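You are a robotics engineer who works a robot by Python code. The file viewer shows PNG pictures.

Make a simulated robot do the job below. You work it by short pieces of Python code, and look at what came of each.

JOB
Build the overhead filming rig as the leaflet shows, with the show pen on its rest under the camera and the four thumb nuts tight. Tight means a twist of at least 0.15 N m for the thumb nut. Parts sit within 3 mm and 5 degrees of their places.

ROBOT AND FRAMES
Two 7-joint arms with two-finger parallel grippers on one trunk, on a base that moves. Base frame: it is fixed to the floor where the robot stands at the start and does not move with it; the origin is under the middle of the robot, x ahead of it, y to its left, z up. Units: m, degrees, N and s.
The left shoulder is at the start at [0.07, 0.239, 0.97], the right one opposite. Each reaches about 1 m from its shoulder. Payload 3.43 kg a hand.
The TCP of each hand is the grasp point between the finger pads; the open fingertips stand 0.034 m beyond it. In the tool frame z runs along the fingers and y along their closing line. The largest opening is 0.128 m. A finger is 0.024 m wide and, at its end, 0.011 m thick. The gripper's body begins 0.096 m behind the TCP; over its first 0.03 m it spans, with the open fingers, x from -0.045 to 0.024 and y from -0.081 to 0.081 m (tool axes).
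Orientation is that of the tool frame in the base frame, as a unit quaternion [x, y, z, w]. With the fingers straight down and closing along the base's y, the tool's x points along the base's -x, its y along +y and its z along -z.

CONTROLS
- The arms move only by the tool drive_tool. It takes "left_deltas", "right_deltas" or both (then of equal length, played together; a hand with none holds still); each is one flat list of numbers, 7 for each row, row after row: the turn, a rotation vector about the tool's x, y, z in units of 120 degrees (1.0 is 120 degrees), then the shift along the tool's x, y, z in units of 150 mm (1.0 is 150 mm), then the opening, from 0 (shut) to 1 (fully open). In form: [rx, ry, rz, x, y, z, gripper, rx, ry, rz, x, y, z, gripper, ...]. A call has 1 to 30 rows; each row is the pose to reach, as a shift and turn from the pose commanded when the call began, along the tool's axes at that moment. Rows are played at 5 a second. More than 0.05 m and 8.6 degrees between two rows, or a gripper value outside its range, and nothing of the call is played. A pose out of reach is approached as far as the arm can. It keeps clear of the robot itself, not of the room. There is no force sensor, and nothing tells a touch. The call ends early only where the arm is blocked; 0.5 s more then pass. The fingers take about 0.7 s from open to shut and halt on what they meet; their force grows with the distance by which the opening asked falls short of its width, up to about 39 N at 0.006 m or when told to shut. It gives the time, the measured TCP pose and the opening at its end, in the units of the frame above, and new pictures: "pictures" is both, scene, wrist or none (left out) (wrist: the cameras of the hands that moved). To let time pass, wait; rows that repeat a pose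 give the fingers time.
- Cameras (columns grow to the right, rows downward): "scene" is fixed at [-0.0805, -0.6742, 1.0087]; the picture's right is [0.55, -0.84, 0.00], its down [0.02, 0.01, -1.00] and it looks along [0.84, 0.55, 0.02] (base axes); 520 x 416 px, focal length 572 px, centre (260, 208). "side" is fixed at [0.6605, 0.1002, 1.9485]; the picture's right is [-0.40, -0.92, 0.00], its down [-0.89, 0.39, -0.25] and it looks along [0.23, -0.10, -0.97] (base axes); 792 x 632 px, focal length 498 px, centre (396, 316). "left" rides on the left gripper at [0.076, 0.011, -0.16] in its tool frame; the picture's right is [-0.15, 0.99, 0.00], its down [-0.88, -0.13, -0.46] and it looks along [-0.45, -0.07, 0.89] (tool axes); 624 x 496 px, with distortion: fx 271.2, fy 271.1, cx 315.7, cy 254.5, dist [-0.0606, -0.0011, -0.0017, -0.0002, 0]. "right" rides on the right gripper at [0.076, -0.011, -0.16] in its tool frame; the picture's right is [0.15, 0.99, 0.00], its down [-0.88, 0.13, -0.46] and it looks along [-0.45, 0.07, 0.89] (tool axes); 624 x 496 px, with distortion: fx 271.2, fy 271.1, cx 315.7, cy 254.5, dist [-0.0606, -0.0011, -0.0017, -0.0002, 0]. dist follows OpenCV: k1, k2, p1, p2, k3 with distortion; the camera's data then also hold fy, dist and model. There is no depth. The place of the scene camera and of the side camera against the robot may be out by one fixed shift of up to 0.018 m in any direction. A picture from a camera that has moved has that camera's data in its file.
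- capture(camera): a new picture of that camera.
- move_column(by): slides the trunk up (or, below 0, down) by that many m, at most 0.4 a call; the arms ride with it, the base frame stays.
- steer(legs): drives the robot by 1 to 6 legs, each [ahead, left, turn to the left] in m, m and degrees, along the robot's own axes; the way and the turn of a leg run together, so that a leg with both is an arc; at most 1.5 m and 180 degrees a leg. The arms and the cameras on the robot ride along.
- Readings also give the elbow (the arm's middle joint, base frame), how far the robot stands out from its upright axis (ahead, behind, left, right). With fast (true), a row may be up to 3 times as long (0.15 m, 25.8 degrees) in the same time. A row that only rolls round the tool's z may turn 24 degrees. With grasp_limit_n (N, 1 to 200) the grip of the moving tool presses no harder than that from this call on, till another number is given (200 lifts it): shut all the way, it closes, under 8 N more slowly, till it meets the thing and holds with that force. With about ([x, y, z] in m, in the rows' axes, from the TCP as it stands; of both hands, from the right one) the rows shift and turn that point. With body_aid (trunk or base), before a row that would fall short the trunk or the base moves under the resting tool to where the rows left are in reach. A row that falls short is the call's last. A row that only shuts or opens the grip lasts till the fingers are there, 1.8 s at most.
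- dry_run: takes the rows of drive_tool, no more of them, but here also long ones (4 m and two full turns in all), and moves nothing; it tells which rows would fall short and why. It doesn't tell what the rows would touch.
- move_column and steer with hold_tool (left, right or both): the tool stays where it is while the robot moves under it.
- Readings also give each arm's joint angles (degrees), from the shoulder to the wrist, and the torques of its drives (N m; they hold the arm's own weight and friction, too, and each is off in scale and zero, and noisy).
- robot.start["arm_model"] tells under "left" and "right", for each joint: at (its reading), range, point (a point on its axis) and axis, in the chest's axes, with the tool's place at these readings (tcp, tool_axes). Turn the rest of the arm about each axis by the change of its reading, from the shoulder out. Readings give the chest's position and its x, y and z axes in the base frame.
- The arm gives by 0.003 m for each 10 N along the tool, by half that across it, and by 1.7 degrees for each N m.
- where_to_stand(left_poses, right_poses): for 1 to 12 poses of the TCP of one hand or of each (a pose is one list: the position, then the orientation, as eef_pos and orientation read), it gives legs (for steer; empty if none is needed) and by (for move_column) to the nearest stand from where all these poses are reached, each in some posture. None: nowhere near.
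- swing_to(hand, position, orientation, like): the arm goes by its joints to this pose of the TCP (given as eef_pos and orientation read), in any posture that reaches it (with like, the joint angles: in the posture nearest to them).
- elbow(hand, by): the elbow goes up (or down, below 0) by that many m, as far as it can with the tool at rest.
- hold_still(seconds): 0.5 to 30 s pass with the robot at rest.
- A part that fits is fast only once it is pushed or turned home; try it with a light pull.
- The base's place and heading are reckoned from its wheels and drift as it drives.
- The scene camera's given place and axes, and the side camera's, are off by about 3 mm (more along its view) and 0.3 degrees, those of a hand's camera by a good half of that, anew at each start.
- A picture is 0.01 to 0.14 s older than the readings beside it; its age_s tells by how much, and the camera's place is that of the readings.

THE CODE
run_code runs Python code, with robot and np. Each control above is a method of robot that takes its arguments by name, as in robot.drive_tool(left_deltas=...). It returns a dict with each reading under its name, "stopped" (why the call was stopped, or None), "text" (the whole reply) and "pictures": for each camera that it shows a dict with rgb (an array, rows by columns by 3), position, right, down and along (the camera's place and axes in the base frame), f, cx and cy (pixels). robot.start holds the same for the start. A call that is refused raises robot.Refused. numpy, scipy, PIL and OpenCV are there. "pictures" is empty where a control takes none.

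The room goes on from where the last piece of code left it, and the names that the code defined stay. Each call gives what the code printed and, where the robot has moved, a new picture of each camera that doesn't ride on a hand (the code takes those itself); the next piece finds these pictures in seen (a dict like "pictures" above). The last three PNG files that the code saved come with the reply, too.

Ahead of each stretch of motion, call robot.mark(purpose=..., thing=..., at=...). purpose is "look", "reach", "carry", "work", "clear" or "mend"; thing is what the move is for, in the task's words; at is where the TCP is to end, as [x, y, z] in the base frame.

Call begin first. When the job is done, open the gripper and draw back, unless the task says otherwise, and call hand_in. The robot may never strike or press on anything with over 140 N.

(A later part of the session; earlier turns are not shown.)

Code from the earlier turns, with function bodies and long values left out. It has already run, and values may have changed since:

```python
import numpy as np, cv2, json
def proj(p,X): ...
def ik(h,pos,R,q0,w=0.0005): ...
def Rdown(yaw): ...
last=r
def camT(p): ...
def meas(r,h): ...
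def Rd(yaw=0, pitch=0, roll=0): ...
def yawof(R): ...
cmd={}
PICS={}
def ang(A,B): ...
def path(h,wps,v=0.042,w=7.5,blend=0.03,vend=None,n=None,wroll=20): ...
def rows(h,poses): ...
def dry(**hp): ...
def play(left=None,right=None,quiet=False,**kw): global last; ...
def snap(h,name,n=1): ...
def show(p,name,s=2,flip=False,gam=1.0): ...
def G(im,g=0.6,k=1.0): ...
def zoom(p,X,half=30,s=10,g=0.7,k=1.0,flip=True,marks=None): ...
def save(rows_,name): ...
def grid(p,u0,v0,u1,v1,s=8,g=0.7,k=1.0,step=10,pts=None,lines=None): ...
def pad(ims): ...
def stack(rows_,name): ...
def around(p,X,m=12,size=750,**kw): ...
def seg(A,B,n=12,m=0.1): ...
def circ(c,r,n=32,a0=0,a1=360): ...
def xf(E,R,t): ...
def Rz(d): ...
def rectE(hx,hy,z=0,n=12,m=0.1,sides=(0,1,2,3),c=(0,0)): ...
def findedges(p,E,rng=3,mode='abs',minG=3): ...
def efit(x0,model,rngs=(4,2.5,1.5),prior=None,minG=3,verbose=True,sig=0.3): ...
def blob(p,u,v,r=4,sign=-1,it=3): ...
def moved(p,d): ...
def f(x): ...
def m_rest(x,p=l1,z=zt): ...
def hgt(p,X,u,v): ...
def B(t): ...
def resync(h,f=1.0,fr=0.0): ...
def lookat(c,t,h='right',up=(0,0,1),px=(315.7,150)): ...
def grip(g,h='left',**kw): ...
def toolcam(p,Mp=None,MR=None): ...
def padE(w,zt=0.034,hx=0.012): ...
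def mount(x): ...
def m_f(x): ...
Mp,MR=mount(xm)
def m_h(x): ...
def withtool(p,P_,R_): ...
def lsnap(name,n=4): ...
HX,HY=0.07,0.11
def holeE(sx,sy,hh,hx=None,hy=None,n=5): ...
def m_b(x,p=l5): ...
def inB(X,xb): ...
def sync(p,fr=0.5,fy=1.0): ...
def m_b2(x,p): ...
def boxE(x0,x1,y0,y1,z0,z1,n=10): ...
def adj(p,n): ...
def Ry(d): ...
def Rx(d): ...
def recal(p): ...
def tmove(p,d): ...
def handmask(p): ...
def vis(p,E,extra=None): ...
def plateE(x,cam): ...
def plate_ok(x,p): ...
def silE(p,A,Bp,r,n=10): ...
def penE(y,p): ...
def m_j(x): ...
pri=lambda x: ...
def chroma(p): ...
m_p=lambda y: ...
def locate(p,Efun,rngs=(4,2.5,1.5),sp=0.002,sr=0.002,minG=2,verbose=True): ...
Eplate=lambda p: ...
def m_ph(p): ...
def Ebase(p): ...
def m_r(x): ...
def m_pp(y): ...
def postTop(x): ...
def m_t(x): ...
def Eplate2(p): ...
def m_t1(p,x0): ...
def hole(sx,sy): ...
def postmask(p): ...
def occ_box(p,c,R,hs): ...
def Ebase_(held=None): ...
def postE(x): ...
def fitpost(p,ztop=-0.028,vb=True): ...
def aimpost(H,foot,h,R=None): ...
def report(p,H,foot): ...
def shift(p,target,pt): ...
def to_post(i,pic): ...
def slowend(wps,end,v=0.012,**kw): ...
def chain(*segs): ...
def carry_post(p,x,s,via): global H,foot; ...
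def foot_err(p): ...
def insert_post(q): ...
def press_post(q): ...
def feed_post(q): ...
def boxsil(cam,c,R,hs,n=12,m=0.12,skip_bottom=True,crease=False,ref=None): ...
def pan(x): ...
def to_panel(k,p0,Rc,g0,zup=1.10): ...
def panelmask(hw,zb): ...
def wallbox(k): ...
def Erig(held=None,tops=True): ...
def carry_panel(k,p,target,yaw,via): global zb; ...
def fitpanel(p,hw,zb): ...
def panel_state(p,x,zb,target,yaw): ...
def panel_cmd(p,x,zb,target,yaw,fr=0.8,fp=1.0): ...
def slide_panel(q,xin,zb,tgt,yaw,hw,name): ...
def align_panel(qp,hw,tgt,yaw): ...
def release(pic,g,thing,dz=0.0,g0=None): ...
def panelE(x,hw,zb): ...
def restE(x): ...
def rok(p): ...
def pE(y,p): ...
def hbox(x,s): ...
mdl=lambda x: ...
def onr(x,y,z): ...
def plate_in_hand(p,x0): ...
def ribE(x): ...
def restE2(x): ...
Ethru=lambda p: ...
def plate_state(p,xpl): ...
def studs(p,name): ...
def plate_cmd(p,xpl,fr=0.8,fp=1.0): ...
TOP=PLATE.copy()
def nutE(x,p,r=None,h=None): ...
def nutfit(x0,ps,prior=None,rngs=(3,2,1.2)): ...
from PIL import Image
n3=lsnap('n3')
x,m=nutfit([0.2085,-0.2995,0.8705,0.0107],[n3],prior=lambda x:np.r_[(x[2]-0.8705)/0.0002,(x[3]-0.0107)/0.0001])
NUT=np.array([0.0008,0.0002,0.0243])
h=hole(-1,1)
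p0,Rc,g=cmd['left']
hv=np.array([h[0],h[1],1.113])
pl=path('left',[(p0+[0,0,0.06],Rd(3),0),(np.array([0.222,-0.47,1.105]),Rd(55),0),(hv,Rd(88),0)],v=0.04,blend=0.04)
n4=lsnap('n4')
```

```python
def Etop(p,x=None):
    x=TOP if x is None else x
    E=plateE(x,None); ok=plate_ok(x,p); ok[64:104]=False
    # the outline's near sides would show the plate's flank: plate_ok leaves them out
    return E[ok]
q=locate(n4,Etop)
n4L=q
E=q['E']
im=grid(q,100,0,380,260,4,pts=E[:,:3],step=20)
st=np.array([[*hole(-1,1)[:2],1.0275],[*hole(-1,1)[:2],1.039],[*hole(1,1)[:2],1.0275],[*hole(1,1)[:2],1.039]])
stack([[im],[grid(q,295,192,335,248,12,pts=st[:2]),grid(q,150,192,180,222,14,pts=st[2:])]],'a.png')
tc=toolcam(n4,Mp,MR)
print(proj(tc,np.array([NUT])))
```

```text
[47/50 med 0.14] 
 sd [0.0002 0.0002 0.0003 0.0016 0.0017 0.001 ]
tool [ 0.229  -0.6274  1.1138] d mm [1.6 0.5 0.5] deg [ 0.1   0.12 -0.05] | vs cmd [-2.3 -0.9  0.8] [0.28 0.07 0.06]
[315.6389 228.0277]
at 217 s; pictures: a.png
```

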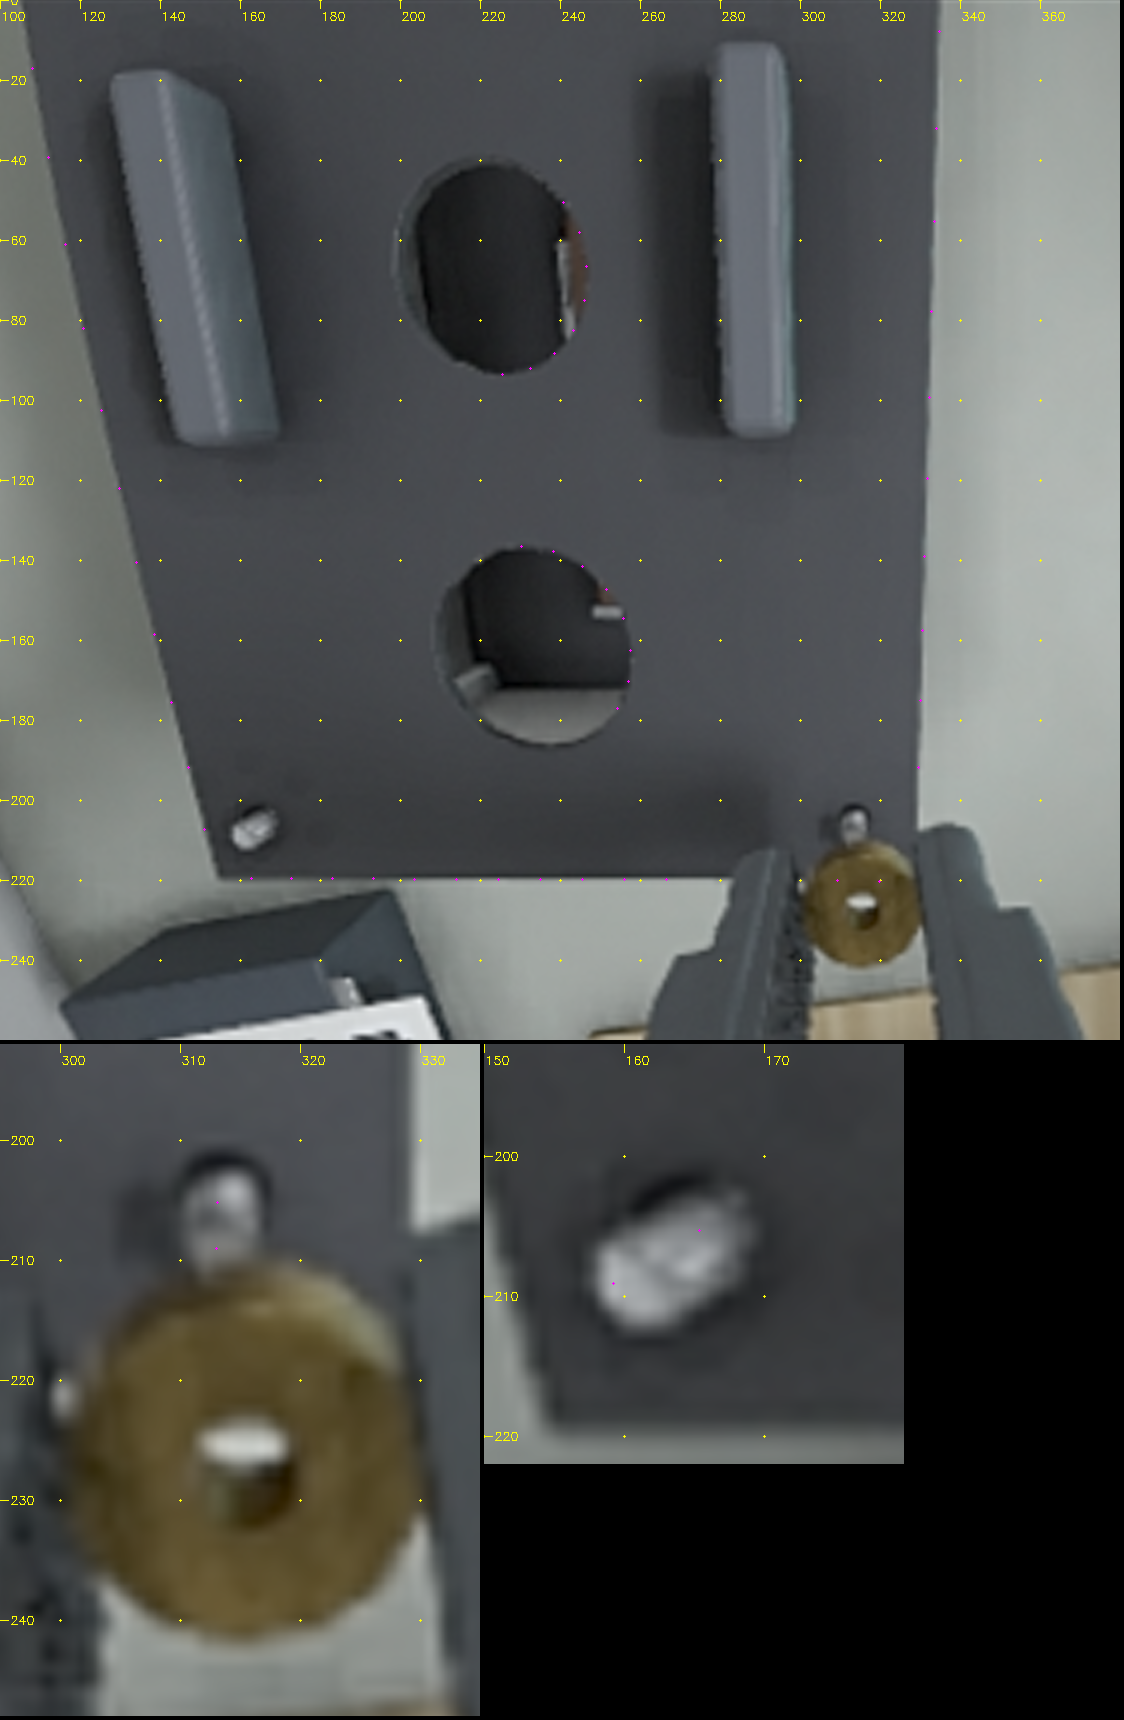

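```python
def studxy(sx,sy):
    a=hole(sx,sy)[:2]; b=(Rz(TOP[3])@np.array([sx*HX,sy*HY,0]))[:2]+TOP[:2]; return (a+b)/2
def nut_pose(s,z,yaw,off=None):
    off=NUT if off is None else off
    R_=Rd(yaw); o=R_@np.array([off[0],off[1],0]); return np.array([s[0]-o[0],s[1]-o[1],z]),R_
def nut_err(q,s):
    P_,R_=q['tool']; b=P_+R_@(NUT+[0,0,0.012]); print('nut bottom vs stud mm',((b[:2]-s)*1000).round(2),'z',b[2].round(4),'tilt deg',np.degrees(R_[:2,2]).round(2),'yaw',round(yawof(R_),1)); return b
s=studxy(-1,1); nut_err(n4L,s)
sync(n4L,0.5,0.7)
P1,R1=nut_pose(s,1.079,88)
pl=path('left',[(P1+[0,0,0.012],R1,0),(P1,R1,0)],v=0.014,blend=0.006); print(len(pl))
play(left=pl)
n5=locate(lsnap('n5'),Etop); nut_err(n5,s)
sc=snap('scene','sc5',6)
X=np.array([[*s,1.0275],[*s,1.039]])
stack([[grid(n5,295,192,335,248,12,pts=X),around(sc,X,m=18,size=680,g=0.6)]],'a.png')
```

```text
nut bottom vs stud mm [-2.63 -1.47] z 1.0775 tilt deg [-0.07  0.28] yaw 88.1
5
t=219.5 left cmd [ 0.2315 -0.6257  1.079 ] err mm [ 1.7 -0.1 -0.4] rot [0.16 0.03 0.05] w 0.0209 
   q [114.1, 30.9, -116.1, 105.3, 106.9, -72.7, 155.4] tau [28.68, -3.57, 11.3, -2.8, -0.18, 0.12, 0.1] elbow [ 0.075 -0.335  1.408]
[44/46 med 0.15] 
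 sd [0.0001 0.0002 0.0003 0.0015 0.0017 0.001 ]
tool [ 0.234  -0.6255  1.0787] d mm [0.2 0.8 0.7] deg [ 0.06 -0.01  0.02] | vs cmd [ 2.5  0.3 -0.3] [ 0.33 -0.07  0.1 ]
nut bottom vs stud mm [2.54 0.48] z 1.0424 tilt deg [0.07 0.33] yaw 88.1
at 219 s; pictures: scene, side, a.png
```

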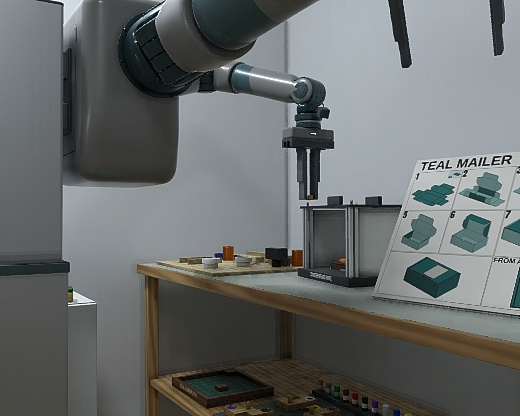

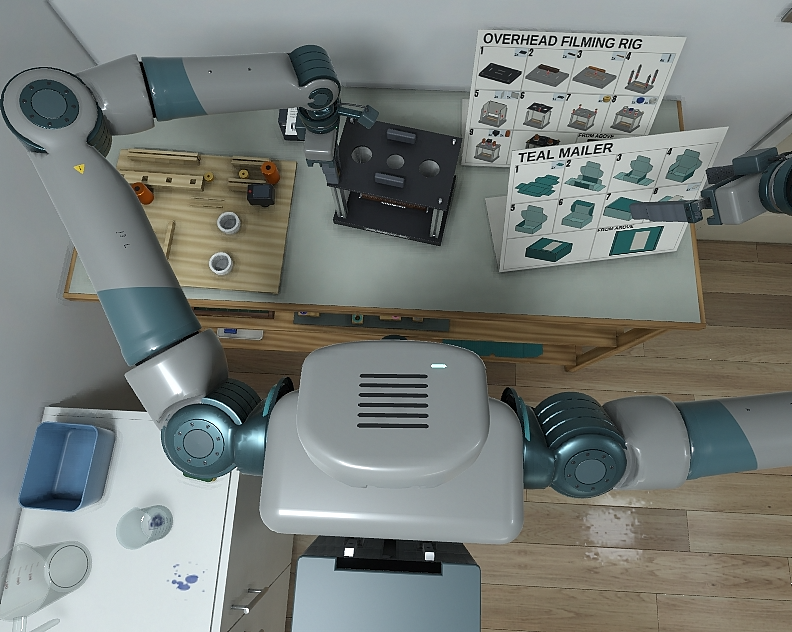

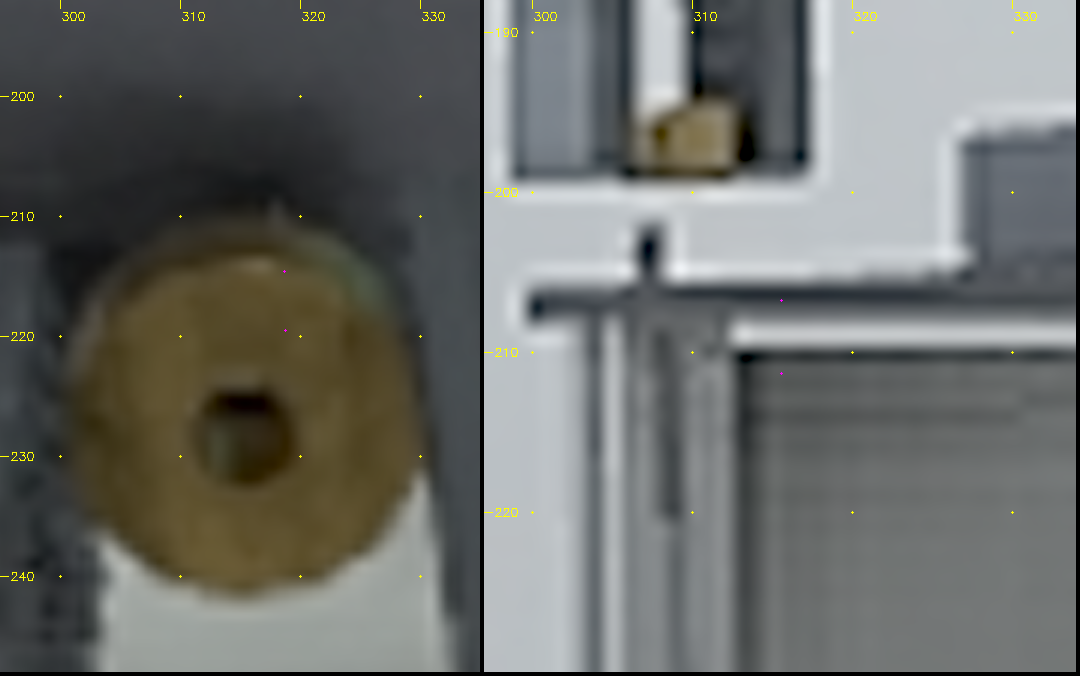

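```python
sync(n5,0.5,0.7)
P1,R1=nut_pose(s,1.0752,88)
play(left=path('left',[(P1,R1,0)],n=2))
n6=locate(lsnap('n6'),Etop); nut_err(n6,s)
sc=snap('scene','sc6',6)
stack([[grid(n6,295,192,335,248,12,pts=X),grid(sc,295,188,325,215,24,g=0.8)]],'a.png')
```

```text
t=220.2 left cmd [ 0.2315 -0.6257  1.0752] err mm [-1.3 -0.1 -0.8] rot [-0.38 -0.16  0.05] w 0.0209 
   q [113.7, 31.3, -116.1, 106.1, 106.3, -71.9, 155.9] tau [27.3, -3.84, 11.18, -3.32, -0.26, 0.24, 0.18] elbow [ 0.075 -0.336  1.404]
[43/46 med 0.11] 
 sd [0.0001 0.0001 0.0003 0.0015 0.0016 0.001 ]
tool [ 0.2311 -0.6263  1.0749] d mm [0.4 0.5 1.5] deg [-0.03  0.11  0.08] | vs cmd [-0.5 -0.6 -0.3] [-0.25 -0.07  0.08]
nut bottom vs stud mm [-0.42 -0.76] z 1.0386 tilt deg [ 0.07 -0.25] yaw 88.1
at 220 s; pictures: scene, side, a.png
```

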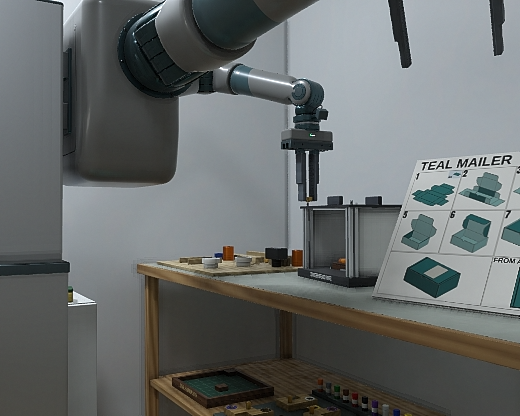

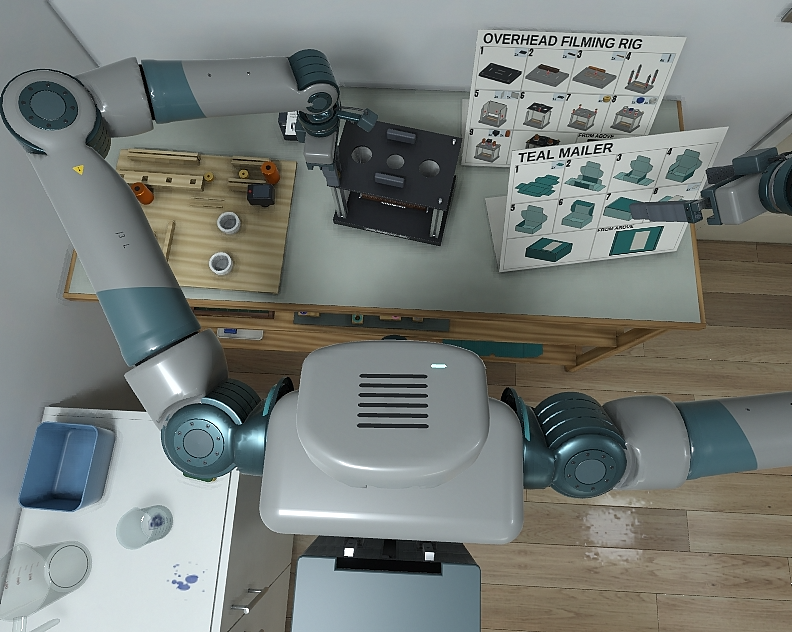

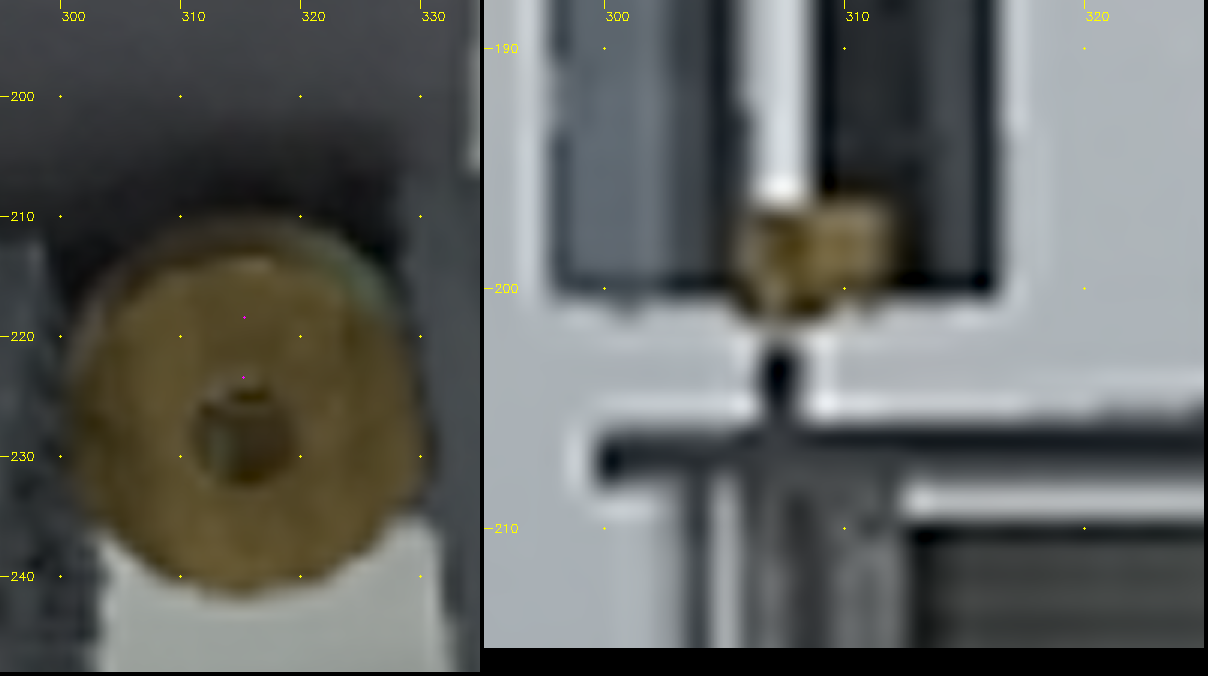

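```python
sync(n6,0.5,0.7)
P1,R1=nut_pose(s,1.0698,88); P1[:2]+=[-0.0001,-0.0001]
play(left=path('left',[(P1,R1,0)],n=3))
n7=locate(lsnap('n7'),Etop); nut_err(n7,s)
sc=snap('scene','sc7',6)
stack([[grid(n7,295,192,335,248,12,pts=X),grid(sc,295,188,325,215,24,g=0.8)]],'a.png')
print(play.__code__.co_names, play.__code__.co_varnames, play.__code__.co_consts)
```

```text
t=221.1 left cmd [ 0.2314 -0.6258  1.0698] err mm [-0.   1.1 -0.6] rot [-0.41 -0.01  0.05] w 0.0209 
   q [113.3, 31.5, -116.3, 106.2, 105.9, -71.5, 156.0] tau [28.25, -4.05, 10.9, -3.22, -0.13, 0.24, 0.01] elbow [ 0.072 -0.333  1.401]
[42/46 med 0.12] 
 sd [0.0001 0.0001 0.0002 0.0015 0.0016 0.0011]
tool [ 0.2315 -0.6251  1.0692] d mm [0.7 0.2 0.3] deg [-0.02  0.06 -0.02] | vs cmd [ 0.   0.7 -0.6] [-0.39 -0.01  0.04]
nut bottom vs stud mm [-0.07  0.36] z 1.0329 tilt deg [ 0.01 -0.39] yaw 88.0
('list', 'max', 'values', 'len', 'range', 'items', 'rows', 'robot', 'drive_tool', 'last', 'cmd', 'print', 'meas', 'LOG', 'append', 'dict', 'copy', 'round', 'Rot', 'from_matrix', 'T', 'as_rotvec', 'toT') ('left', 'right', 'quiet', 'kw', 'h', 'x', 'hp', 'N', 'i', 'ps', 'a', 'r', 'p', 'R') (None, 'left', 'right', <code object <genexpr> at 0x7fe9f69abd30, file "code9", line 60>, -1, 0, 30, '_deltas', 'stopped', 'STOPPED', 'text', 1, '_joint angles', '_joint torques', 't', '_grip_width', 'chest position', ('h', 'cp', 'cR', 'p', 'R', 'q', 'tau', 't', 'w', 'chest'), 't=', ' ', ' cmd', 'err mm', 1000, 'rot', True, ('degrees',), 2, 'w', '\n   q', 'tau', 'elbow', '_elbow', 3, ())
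at 221 s; pictures: scene, side, a.png
```

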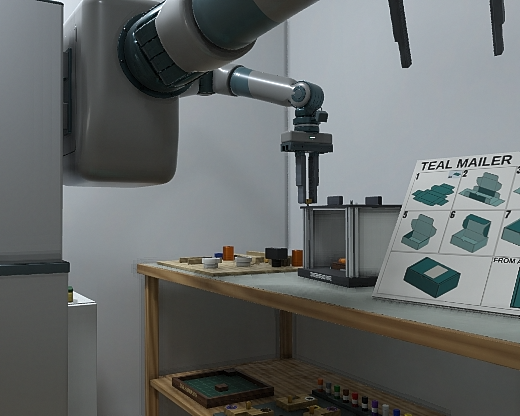

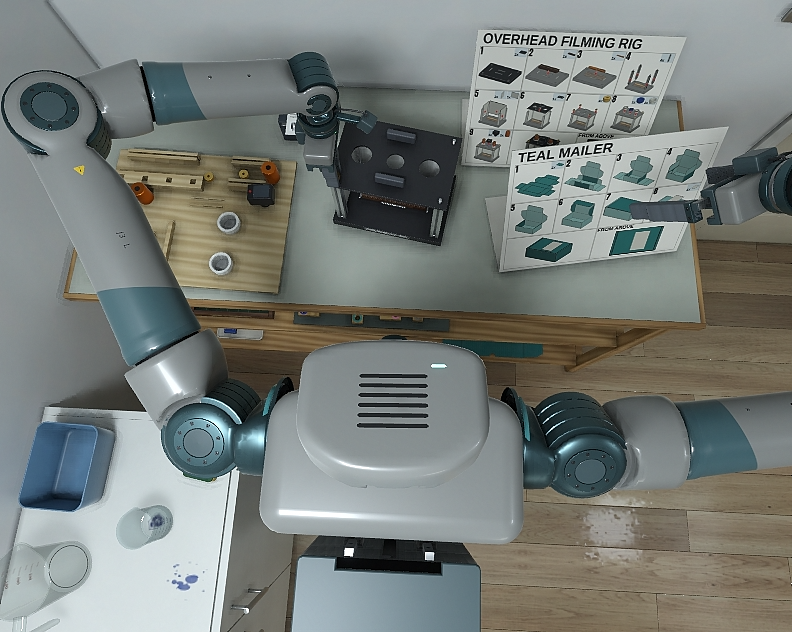

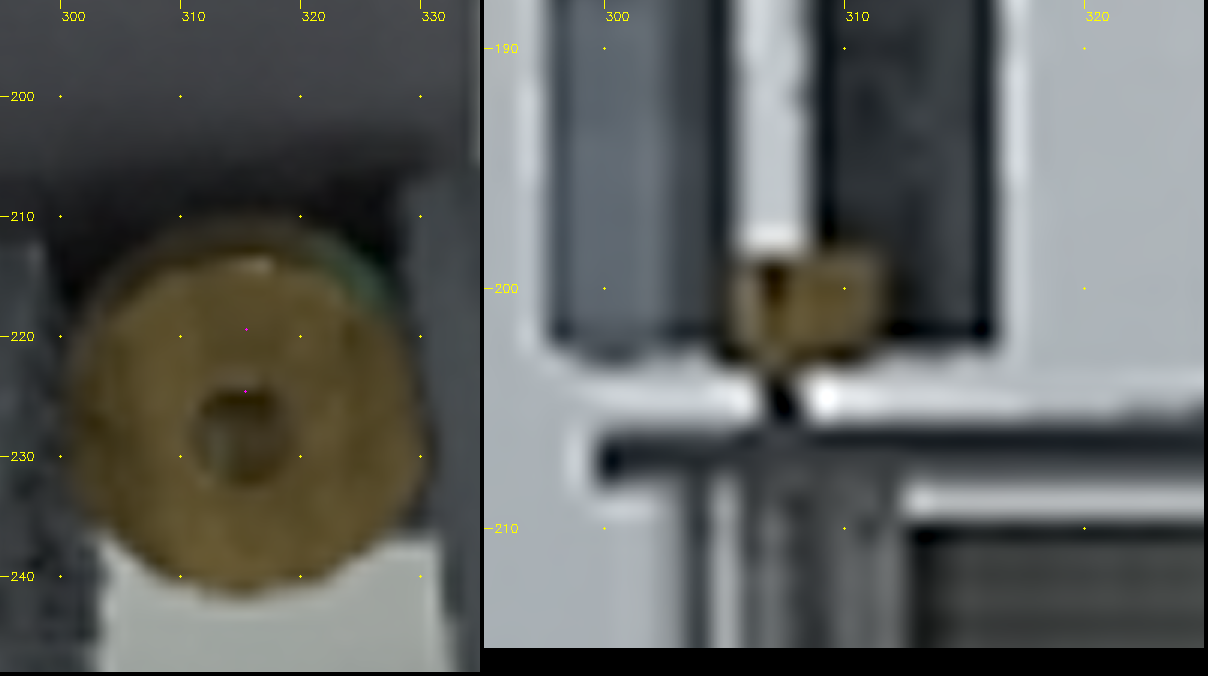

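```python
sync(n7,0.5,0.7)
P1,R1=nut_pose(s,1.0662,88)
play(left=path('left',[(P1,R1,0)],n=2))
n8=locate(lsnap('n8'),Etop); nut_err(n8,s)
sc=snap('scene','sc8',6)
stack([[grid(n8,295,192,335,248,12,pts=X),grid(sc,295,188,325,215,24,g=0.8)]],'a.png')
```

```text
t=222.0 left cmd [ 0.2315 -0.6257  1.0662] err mm [-1.3  0.9  1.3] rot [-0.03 -0.25 -0.31] w 0.0209 
   q [113.2, 31.1, -116.4, 106.1, 105.6, -71.8, 155.9] tau [26.63, -5.61, 10.84, -3.72, 0.0, 0.4, 0.14] elbow [ 0.077 -0.333  1.402]
[44/46 med 0.11] 
 sd [0.0001 0.0001 0.0002 0.0015 0.0016 0.001 ]
tool [ 0.2313 -0.6252  1.0674] d mm [0.6 0.9 0.5] deg [-0.08  0.08 -0.01] | vs cmd [-0.2  0.5  1.2] [ 0.11 -0.15 -0.37]
nut bottom vs stud mm [-0.11  0.58] z 1.0311 tilt deg [0.15 0.11] yaw 87.6
at 222 s; pictures: scene, side, a.png
```

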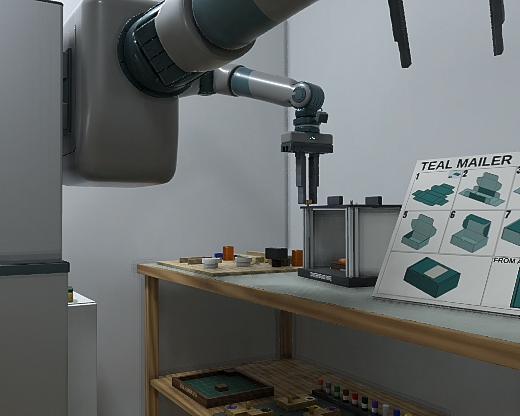

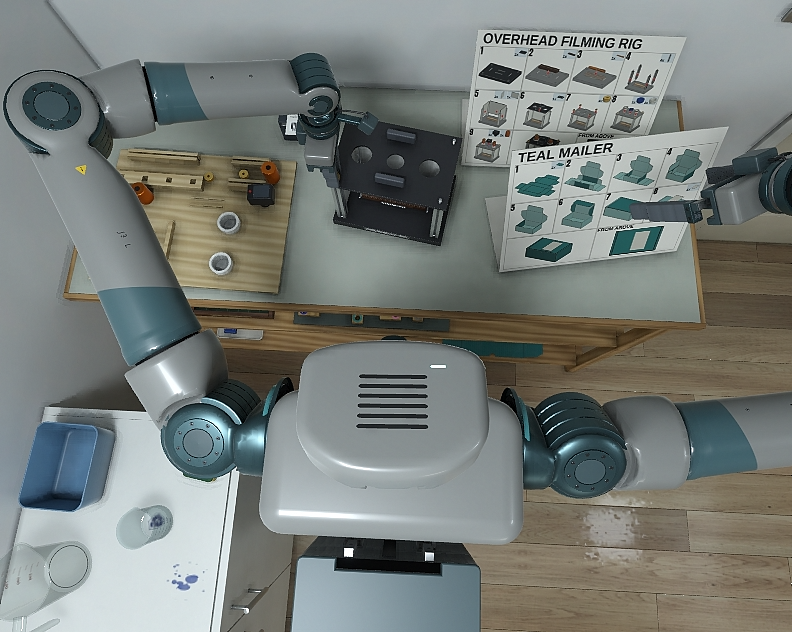

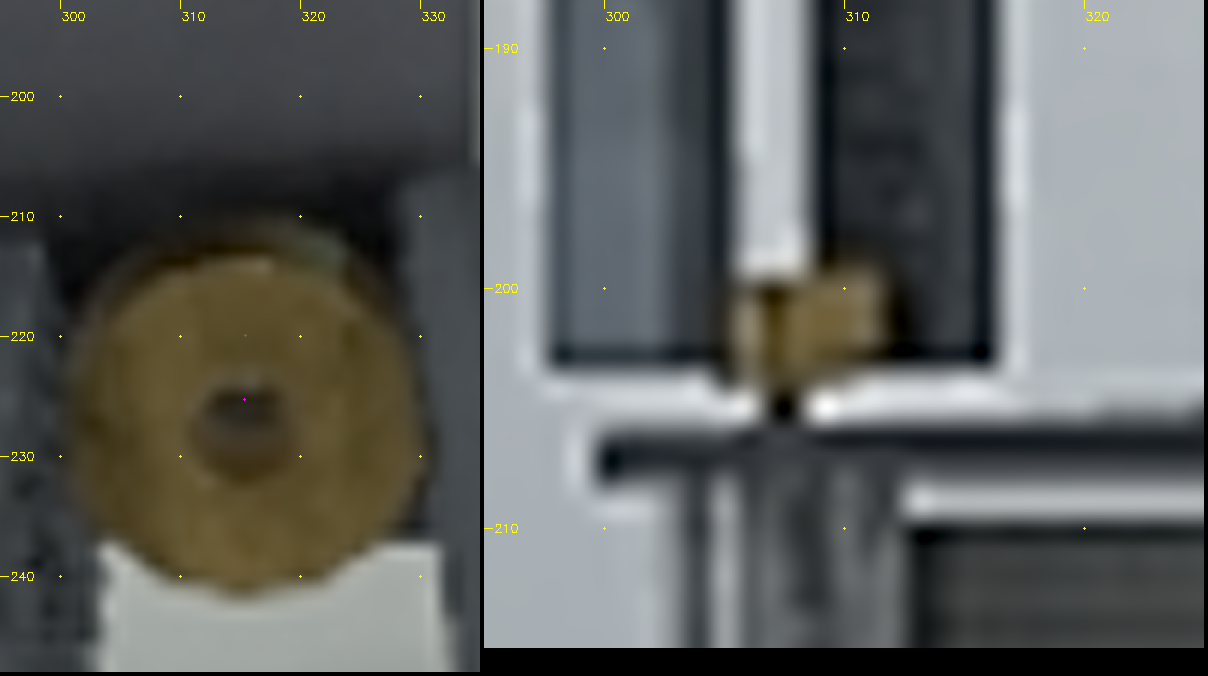

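```python
def rollrows(deg,dz=0.0,off=None,g=None,step=23.0,dxy=(0,0),slow_end=1.5):
    """clockwise from above by deg (>0) about the point off of the tool, sinking by dz"""
    off=NUT if off is None else off
    p0,R0,g0=cmd['left']; g=g0 if g is None else g
    o=np.array([off[0],off[1],0.]); c=p0+R0@o
    N=max(1,int(np.ceil(abs(deg)/step+1.0)))
    while True:
        t=np.arange(N)+.5; sp=np.minimum(1,np.minimum(t/min(1.0,N/2),(N-t)/min(slow_end,N/2))); f=np.cumsum(sp)/sp.sum()
        if np.diff(np.r_[0,f]).max()*abs(deg)<=step: break
        N+=1
    out=[]
    for fi in f:
        R_=R0@Rz(deg*fi); out.append((c-R_@o+np.array([dxy[0],dxy[1],-dz])*fi,R_,g))
    return out
robot.mark(purpose="work",thing="thumb nut",at=B((s[0],s[1],1.064)))
pl=rollrows(156,0.0008); print(len(pl))
try:
    play(left=pl)
except robot.Refused as e:
    print('refused',e)
n9=locate(lsnap('n9'),Etop); nut_err(n9,s)
sc=snap('scene','sc9',6)
stack([[grid(n9,295,192,335,248,12,pts=X),grid(sc,295,188,325,215,24,g=0.8)]],'a.png')
```

```text
8
t=224.2 left cmd [ 0.2314 -0.6273  1.0654] err mm [0.3 0.9 1.6] rot [ 0.26  0.03 -0.1 ] w 0.0209 
   q [105.0, 33.3, -104.9, 105.8, 100.2, -80.6, 2.1] tau [25.81, -5.77, 11.78, -2.62, -0.28, 0.69, 0.19] elbow [ 0.083 -0.322  1.356]
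[0/0 med -1.00] 
 sd [0.002 0.002 0.002 0.002 0.002 0.002]
tool [ 0.2313 -0.6265  1.0661] d mm [0. 0. 0.] deg [0. 0. 0.] | vs cmd [-0.1  0.9  0.7] [ 0.16  0.07 -0.07]
nut bottom vs stud mm [-0.12  0.98] z 1.0298 tilt deg [-0.07  0.16] yaw -68.1
at 224 s; pictures: scene, side, a.png
```

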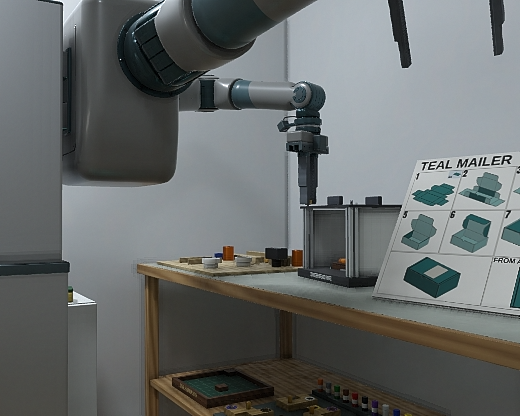

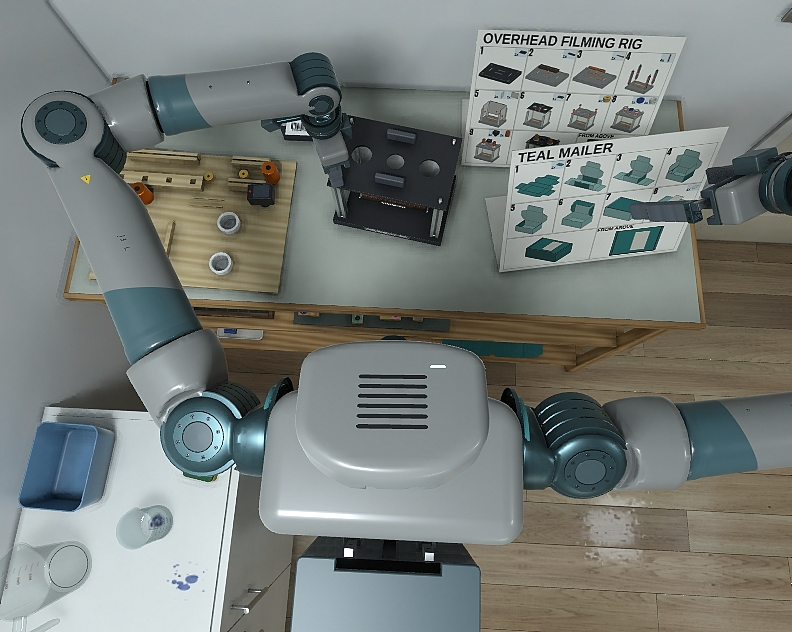

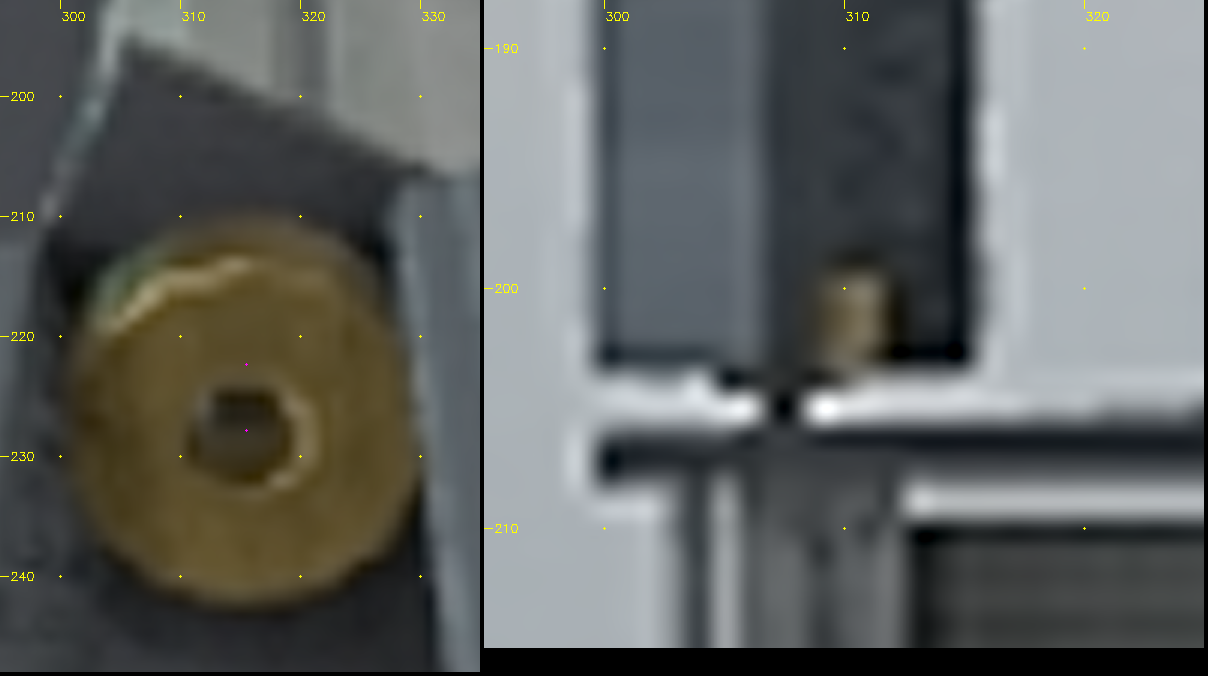

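```python
pl=rollrows(158,0.0005)
play(left=pl)
n10=locate(lsnap('n10'),Etop); nut_err(n10,s)
sc=snap('scene','sc10',6)
stack([[grid(n10,295,192,335,248,12,pts=X),grid(sc,295,188,325,215,24,g=0.8)]],'a.png')
def tipv(sc,u0=299.5,u1=303.5):
    I=sc['f32'].mean(2)[196:206,int(u0)+1:int(u1)+1].mean(1); return I.round(0)
for k in ['sc7','sc8','sc9','sc10']: print(k,tipv(PICS[k]))
```

```text
t=226.6 left cmd [ 0.2309 -0.6258  1.0649] err mm [ 0.5 -0.5  1.4] rot [ 0.36  0.05 -0.23] w 0.0209 
   q [99.4, 34.4, -97.0, 106.0, 96.8, -86.5, -155.1] tau [26.25, -3.96, 12.26, -2.8, -0.62, 0.3, 0.05] elbow [ 0.085 -0.313  1.322]
[39/39 med 0.09] 
 sd [0.0001 0.0001 0.0002 0.0017 0.0016 0.0007]
tool [ 0.2309 -0.6255  1.0667] d mm [0.2 1.5 1.1] deg [0.03 0.02 0.1 ] | vs cmd [0.  0.3 1.8] [ 0.36  0.1  -0.21]
nut bottom vs stud mm [-0.04  0.57] z 1.0304 tilt deg [-0.1   0.36] yaw 133.8
sc7 [ 80.  78.  78.  77.  77.  73.  56.  93. 181. 182.]
sc8 [ 81.  80.  78.  77.  76.  76.  71.  42. 171. 185.]
sc9 [ 79.  79.  77.  77.  76.  75.  69.  46. 155. 189.]
sc10 [107. 107.  98.  98.  97.  97.  92.  89. 127. 193.]
at 227 s; pictures: scene, side, a.png
```

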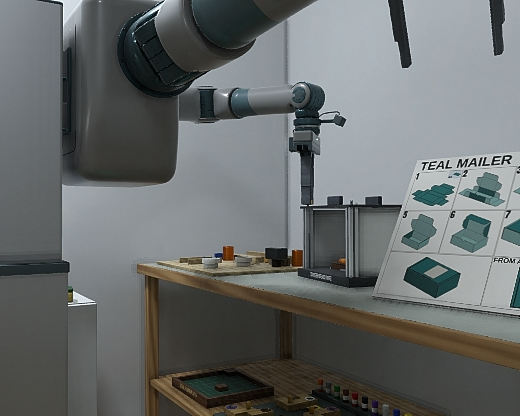

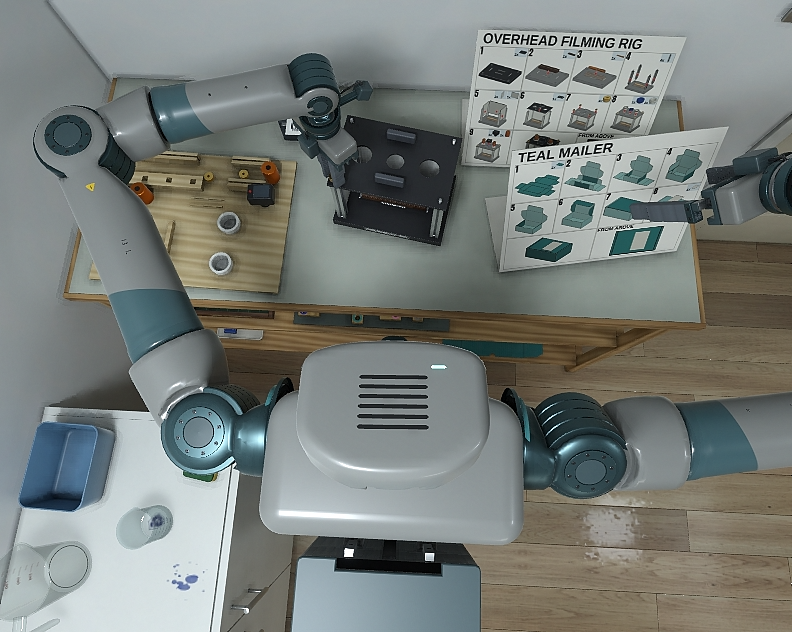

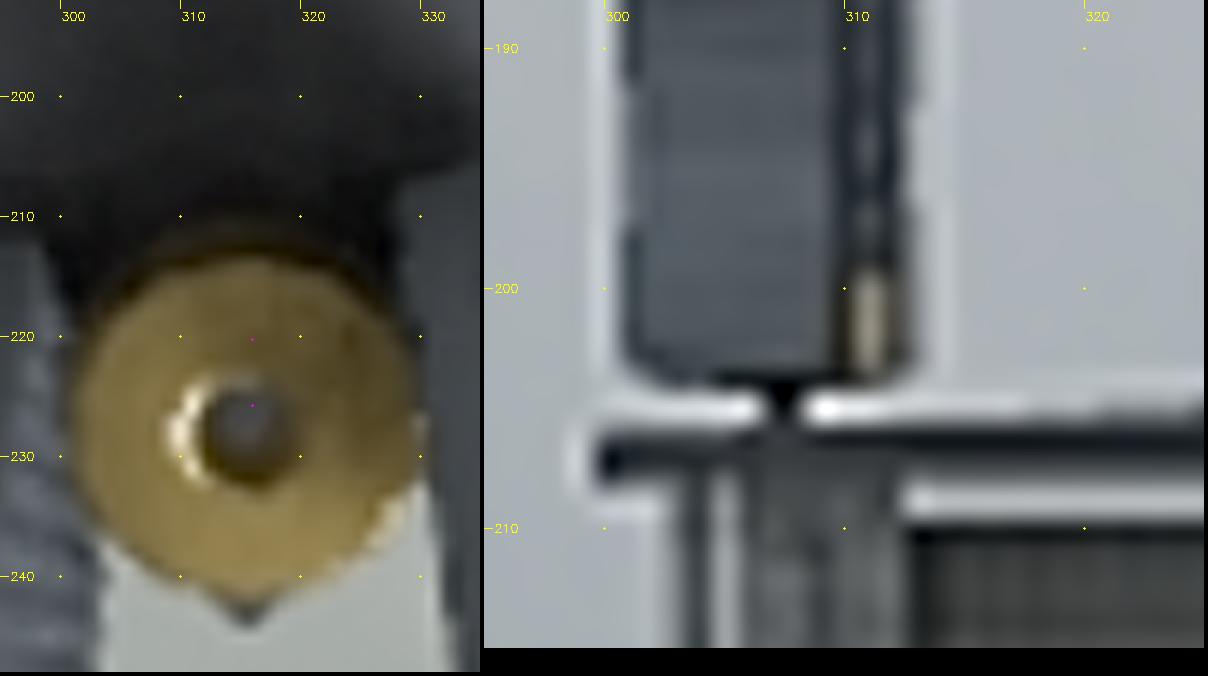

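```python
if '_rows0' not in globals(): _rows0=rows
def rows(h,ps):
    r=np.array(_rows0(h,ps),float).reshape(-1,7); prev=np.zeros(3)
    for i in range(len(r)):
        v=r[i,:3]*120; n=np.linalg.norm(v)
        if n>1e-6:
            c=[v/n*(n+360*k) for k in(-1,0,1)]; v=min(c,key=lambda x:np.linalg.norm(x-prev))
        r[i,:3]=v/120; prev=v
    return r.ravel().tolist()
Z0=np.zeros(3)
def q7(): return last['left_joint angles'][6]
def tau7(): return last['left_joint torques'][6]
def rewind(s,z,to=156,gN=12,pic=None,real=None,gopen=0.26):
    """let go of the nut, wind the wrist back to q7=to, centred over the stud, and grip again"""
    p0,R0,_=cmd['left']
    play(left=[(p0,R0,gopen)],quiet=True)
    deg=q7()-to
    pl=rollrows(deg,p0[2]-z,off=Z0,dxy=np.array(s)-p0[:2])
    play(left=pl+[(pl[-1][0],pl[-1][1],0.0)],grasp_limit_n=gN)
rewind(s,1.0655)
n11=locate(lsnap('n11'),Etop)
print((n11['tool'][0][:2]-s)*1000)
stack([[grid(n11,295,192,335,248,12,pts=X),grid(snap('scene','sc11',6),295,188,325,215,24,g=0.8)]],'a.png')
```

```text
t=231.8 left cmd [ 0.2313 -0.6265  1.0655] err mm [-0.5 -0.7 -0.4] rot [ 0.32  0.06 -0.23] w 0.0213 
   q [112.4, 31.0, -115.9, 105.8, 105.3, -72.1, 153.3] tau [28.42, -2.49, 11.76, -4.84, -0.52, 0.17, 0.12] elbow [ 0.077 -0.338  1.398]
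[45/47 med 0.17] 
 sd [0.0001 0.0001 0.0002 0.0014 0.0015 0.001 ]
tool [ 0.2315 -0.6267  1.0661] d mm [1.1 0.7 0.9] deg [0.02 0.18 0.05] | vs cmd [ 0.2 -0.1  0.6] [ 0.28  0.26 -0.09]
[ 0.1533 -0.1368]
at 232 s; pictures: scene, side, a.png
```

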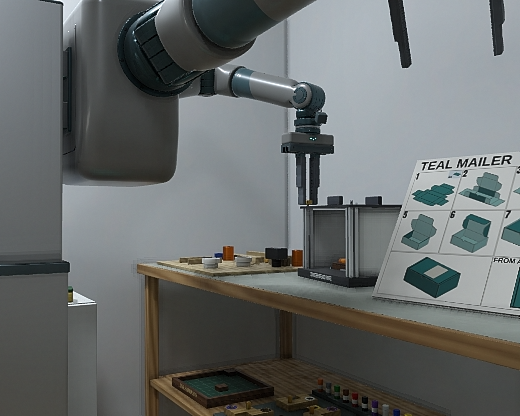

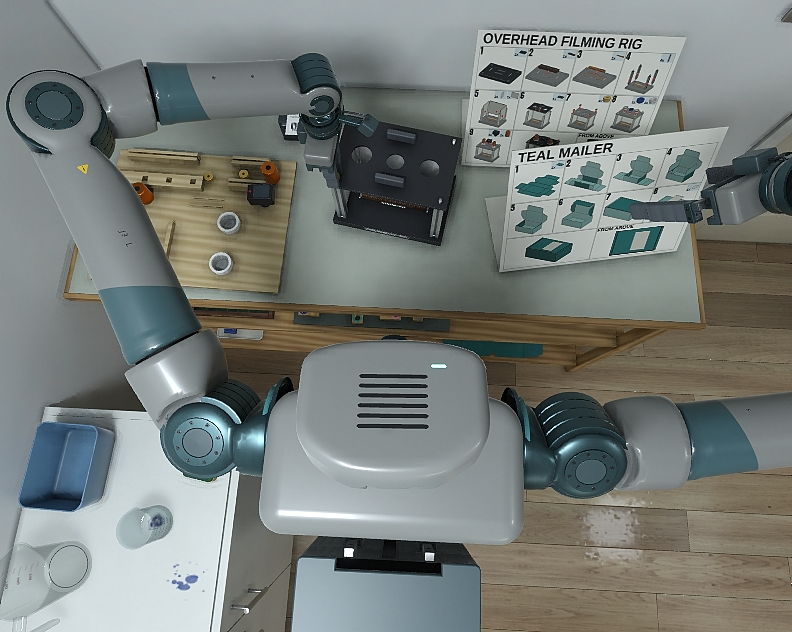

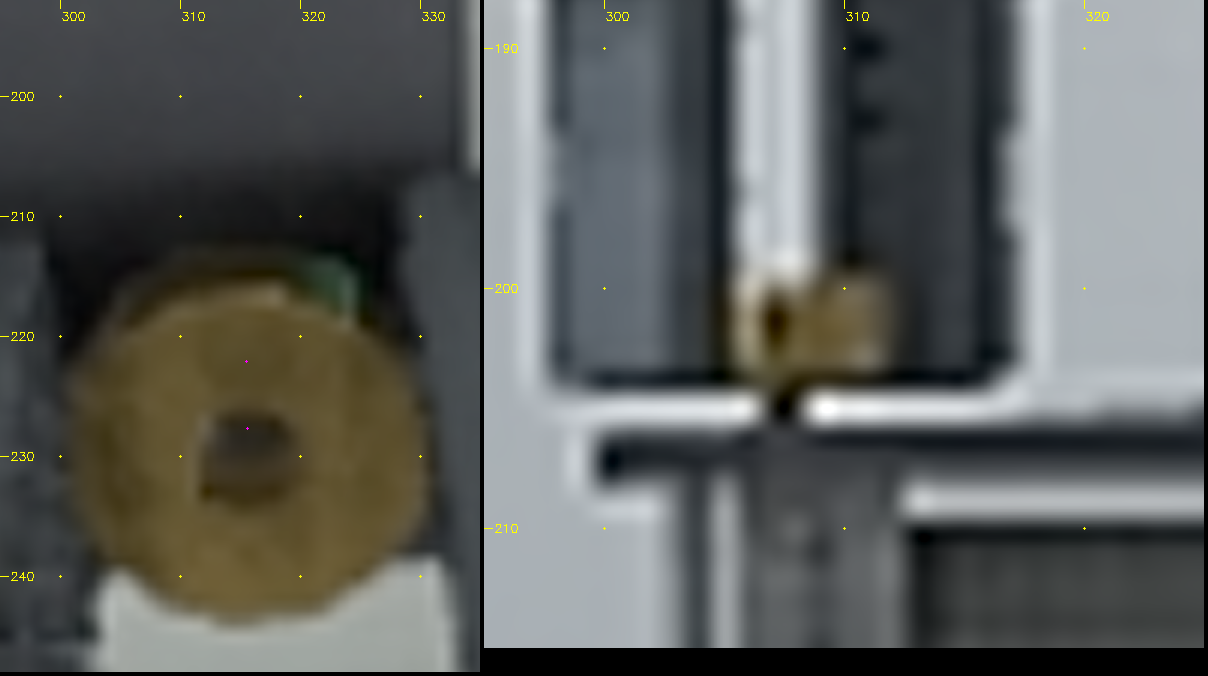

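```python
def stroke(deg,dz,pre=0.0,**kw):
    pl=rollrows(deg,dz,off=Z0)
    if pre:
        pl=[(p-[0,0,pre*min(1,(i+1)/2)],R_,g) for i,(p,R_,g) in enumerate(pl)]
    play(left=pl,**kw)
stroke(312,0.001,pre=0.0015)
n12=locate(lsnap('n12'),Etop)
print((n12['tool'][0][:2]-s)*1000)
stack([[grid(n12,295,192,335,248,12,pts=X),grid(snap('scene','sc12',6),295,188,325,215,24,g=0.8)]],'a.png')
```

```text
t=235.4 left cmd [ 0.2313 -0.6265  1.063 ] err mm [-1.4  1.   1.8] rot [ 0.32 -0.17 -0.39] w 0.0213 
   q [98.6, 34.5, -96.4, 106.3, 96.0, -86.5, -155.7] tau [25.8, -1.81, 10.95, -1.63, 0.09, 0.09, -0.06] elbow [ 0.089 -0.316  1.316]
[37/39 med 0.07] 
 sd [0.0001 0.0001 0.0002 0.0017 0.0017 0.0008]
tool [ 0.2318 -0.6264  1.065 ] d mm [1.8 0.3 0.2] deg [-0.06  0.11 -0.04] | vs cmd [0.5 0.2 2. ] [ 0.22 -0.08 -0.3 ]
[0.4504 0.1691]
at 235 s; pictures: scene, side, a.png
```

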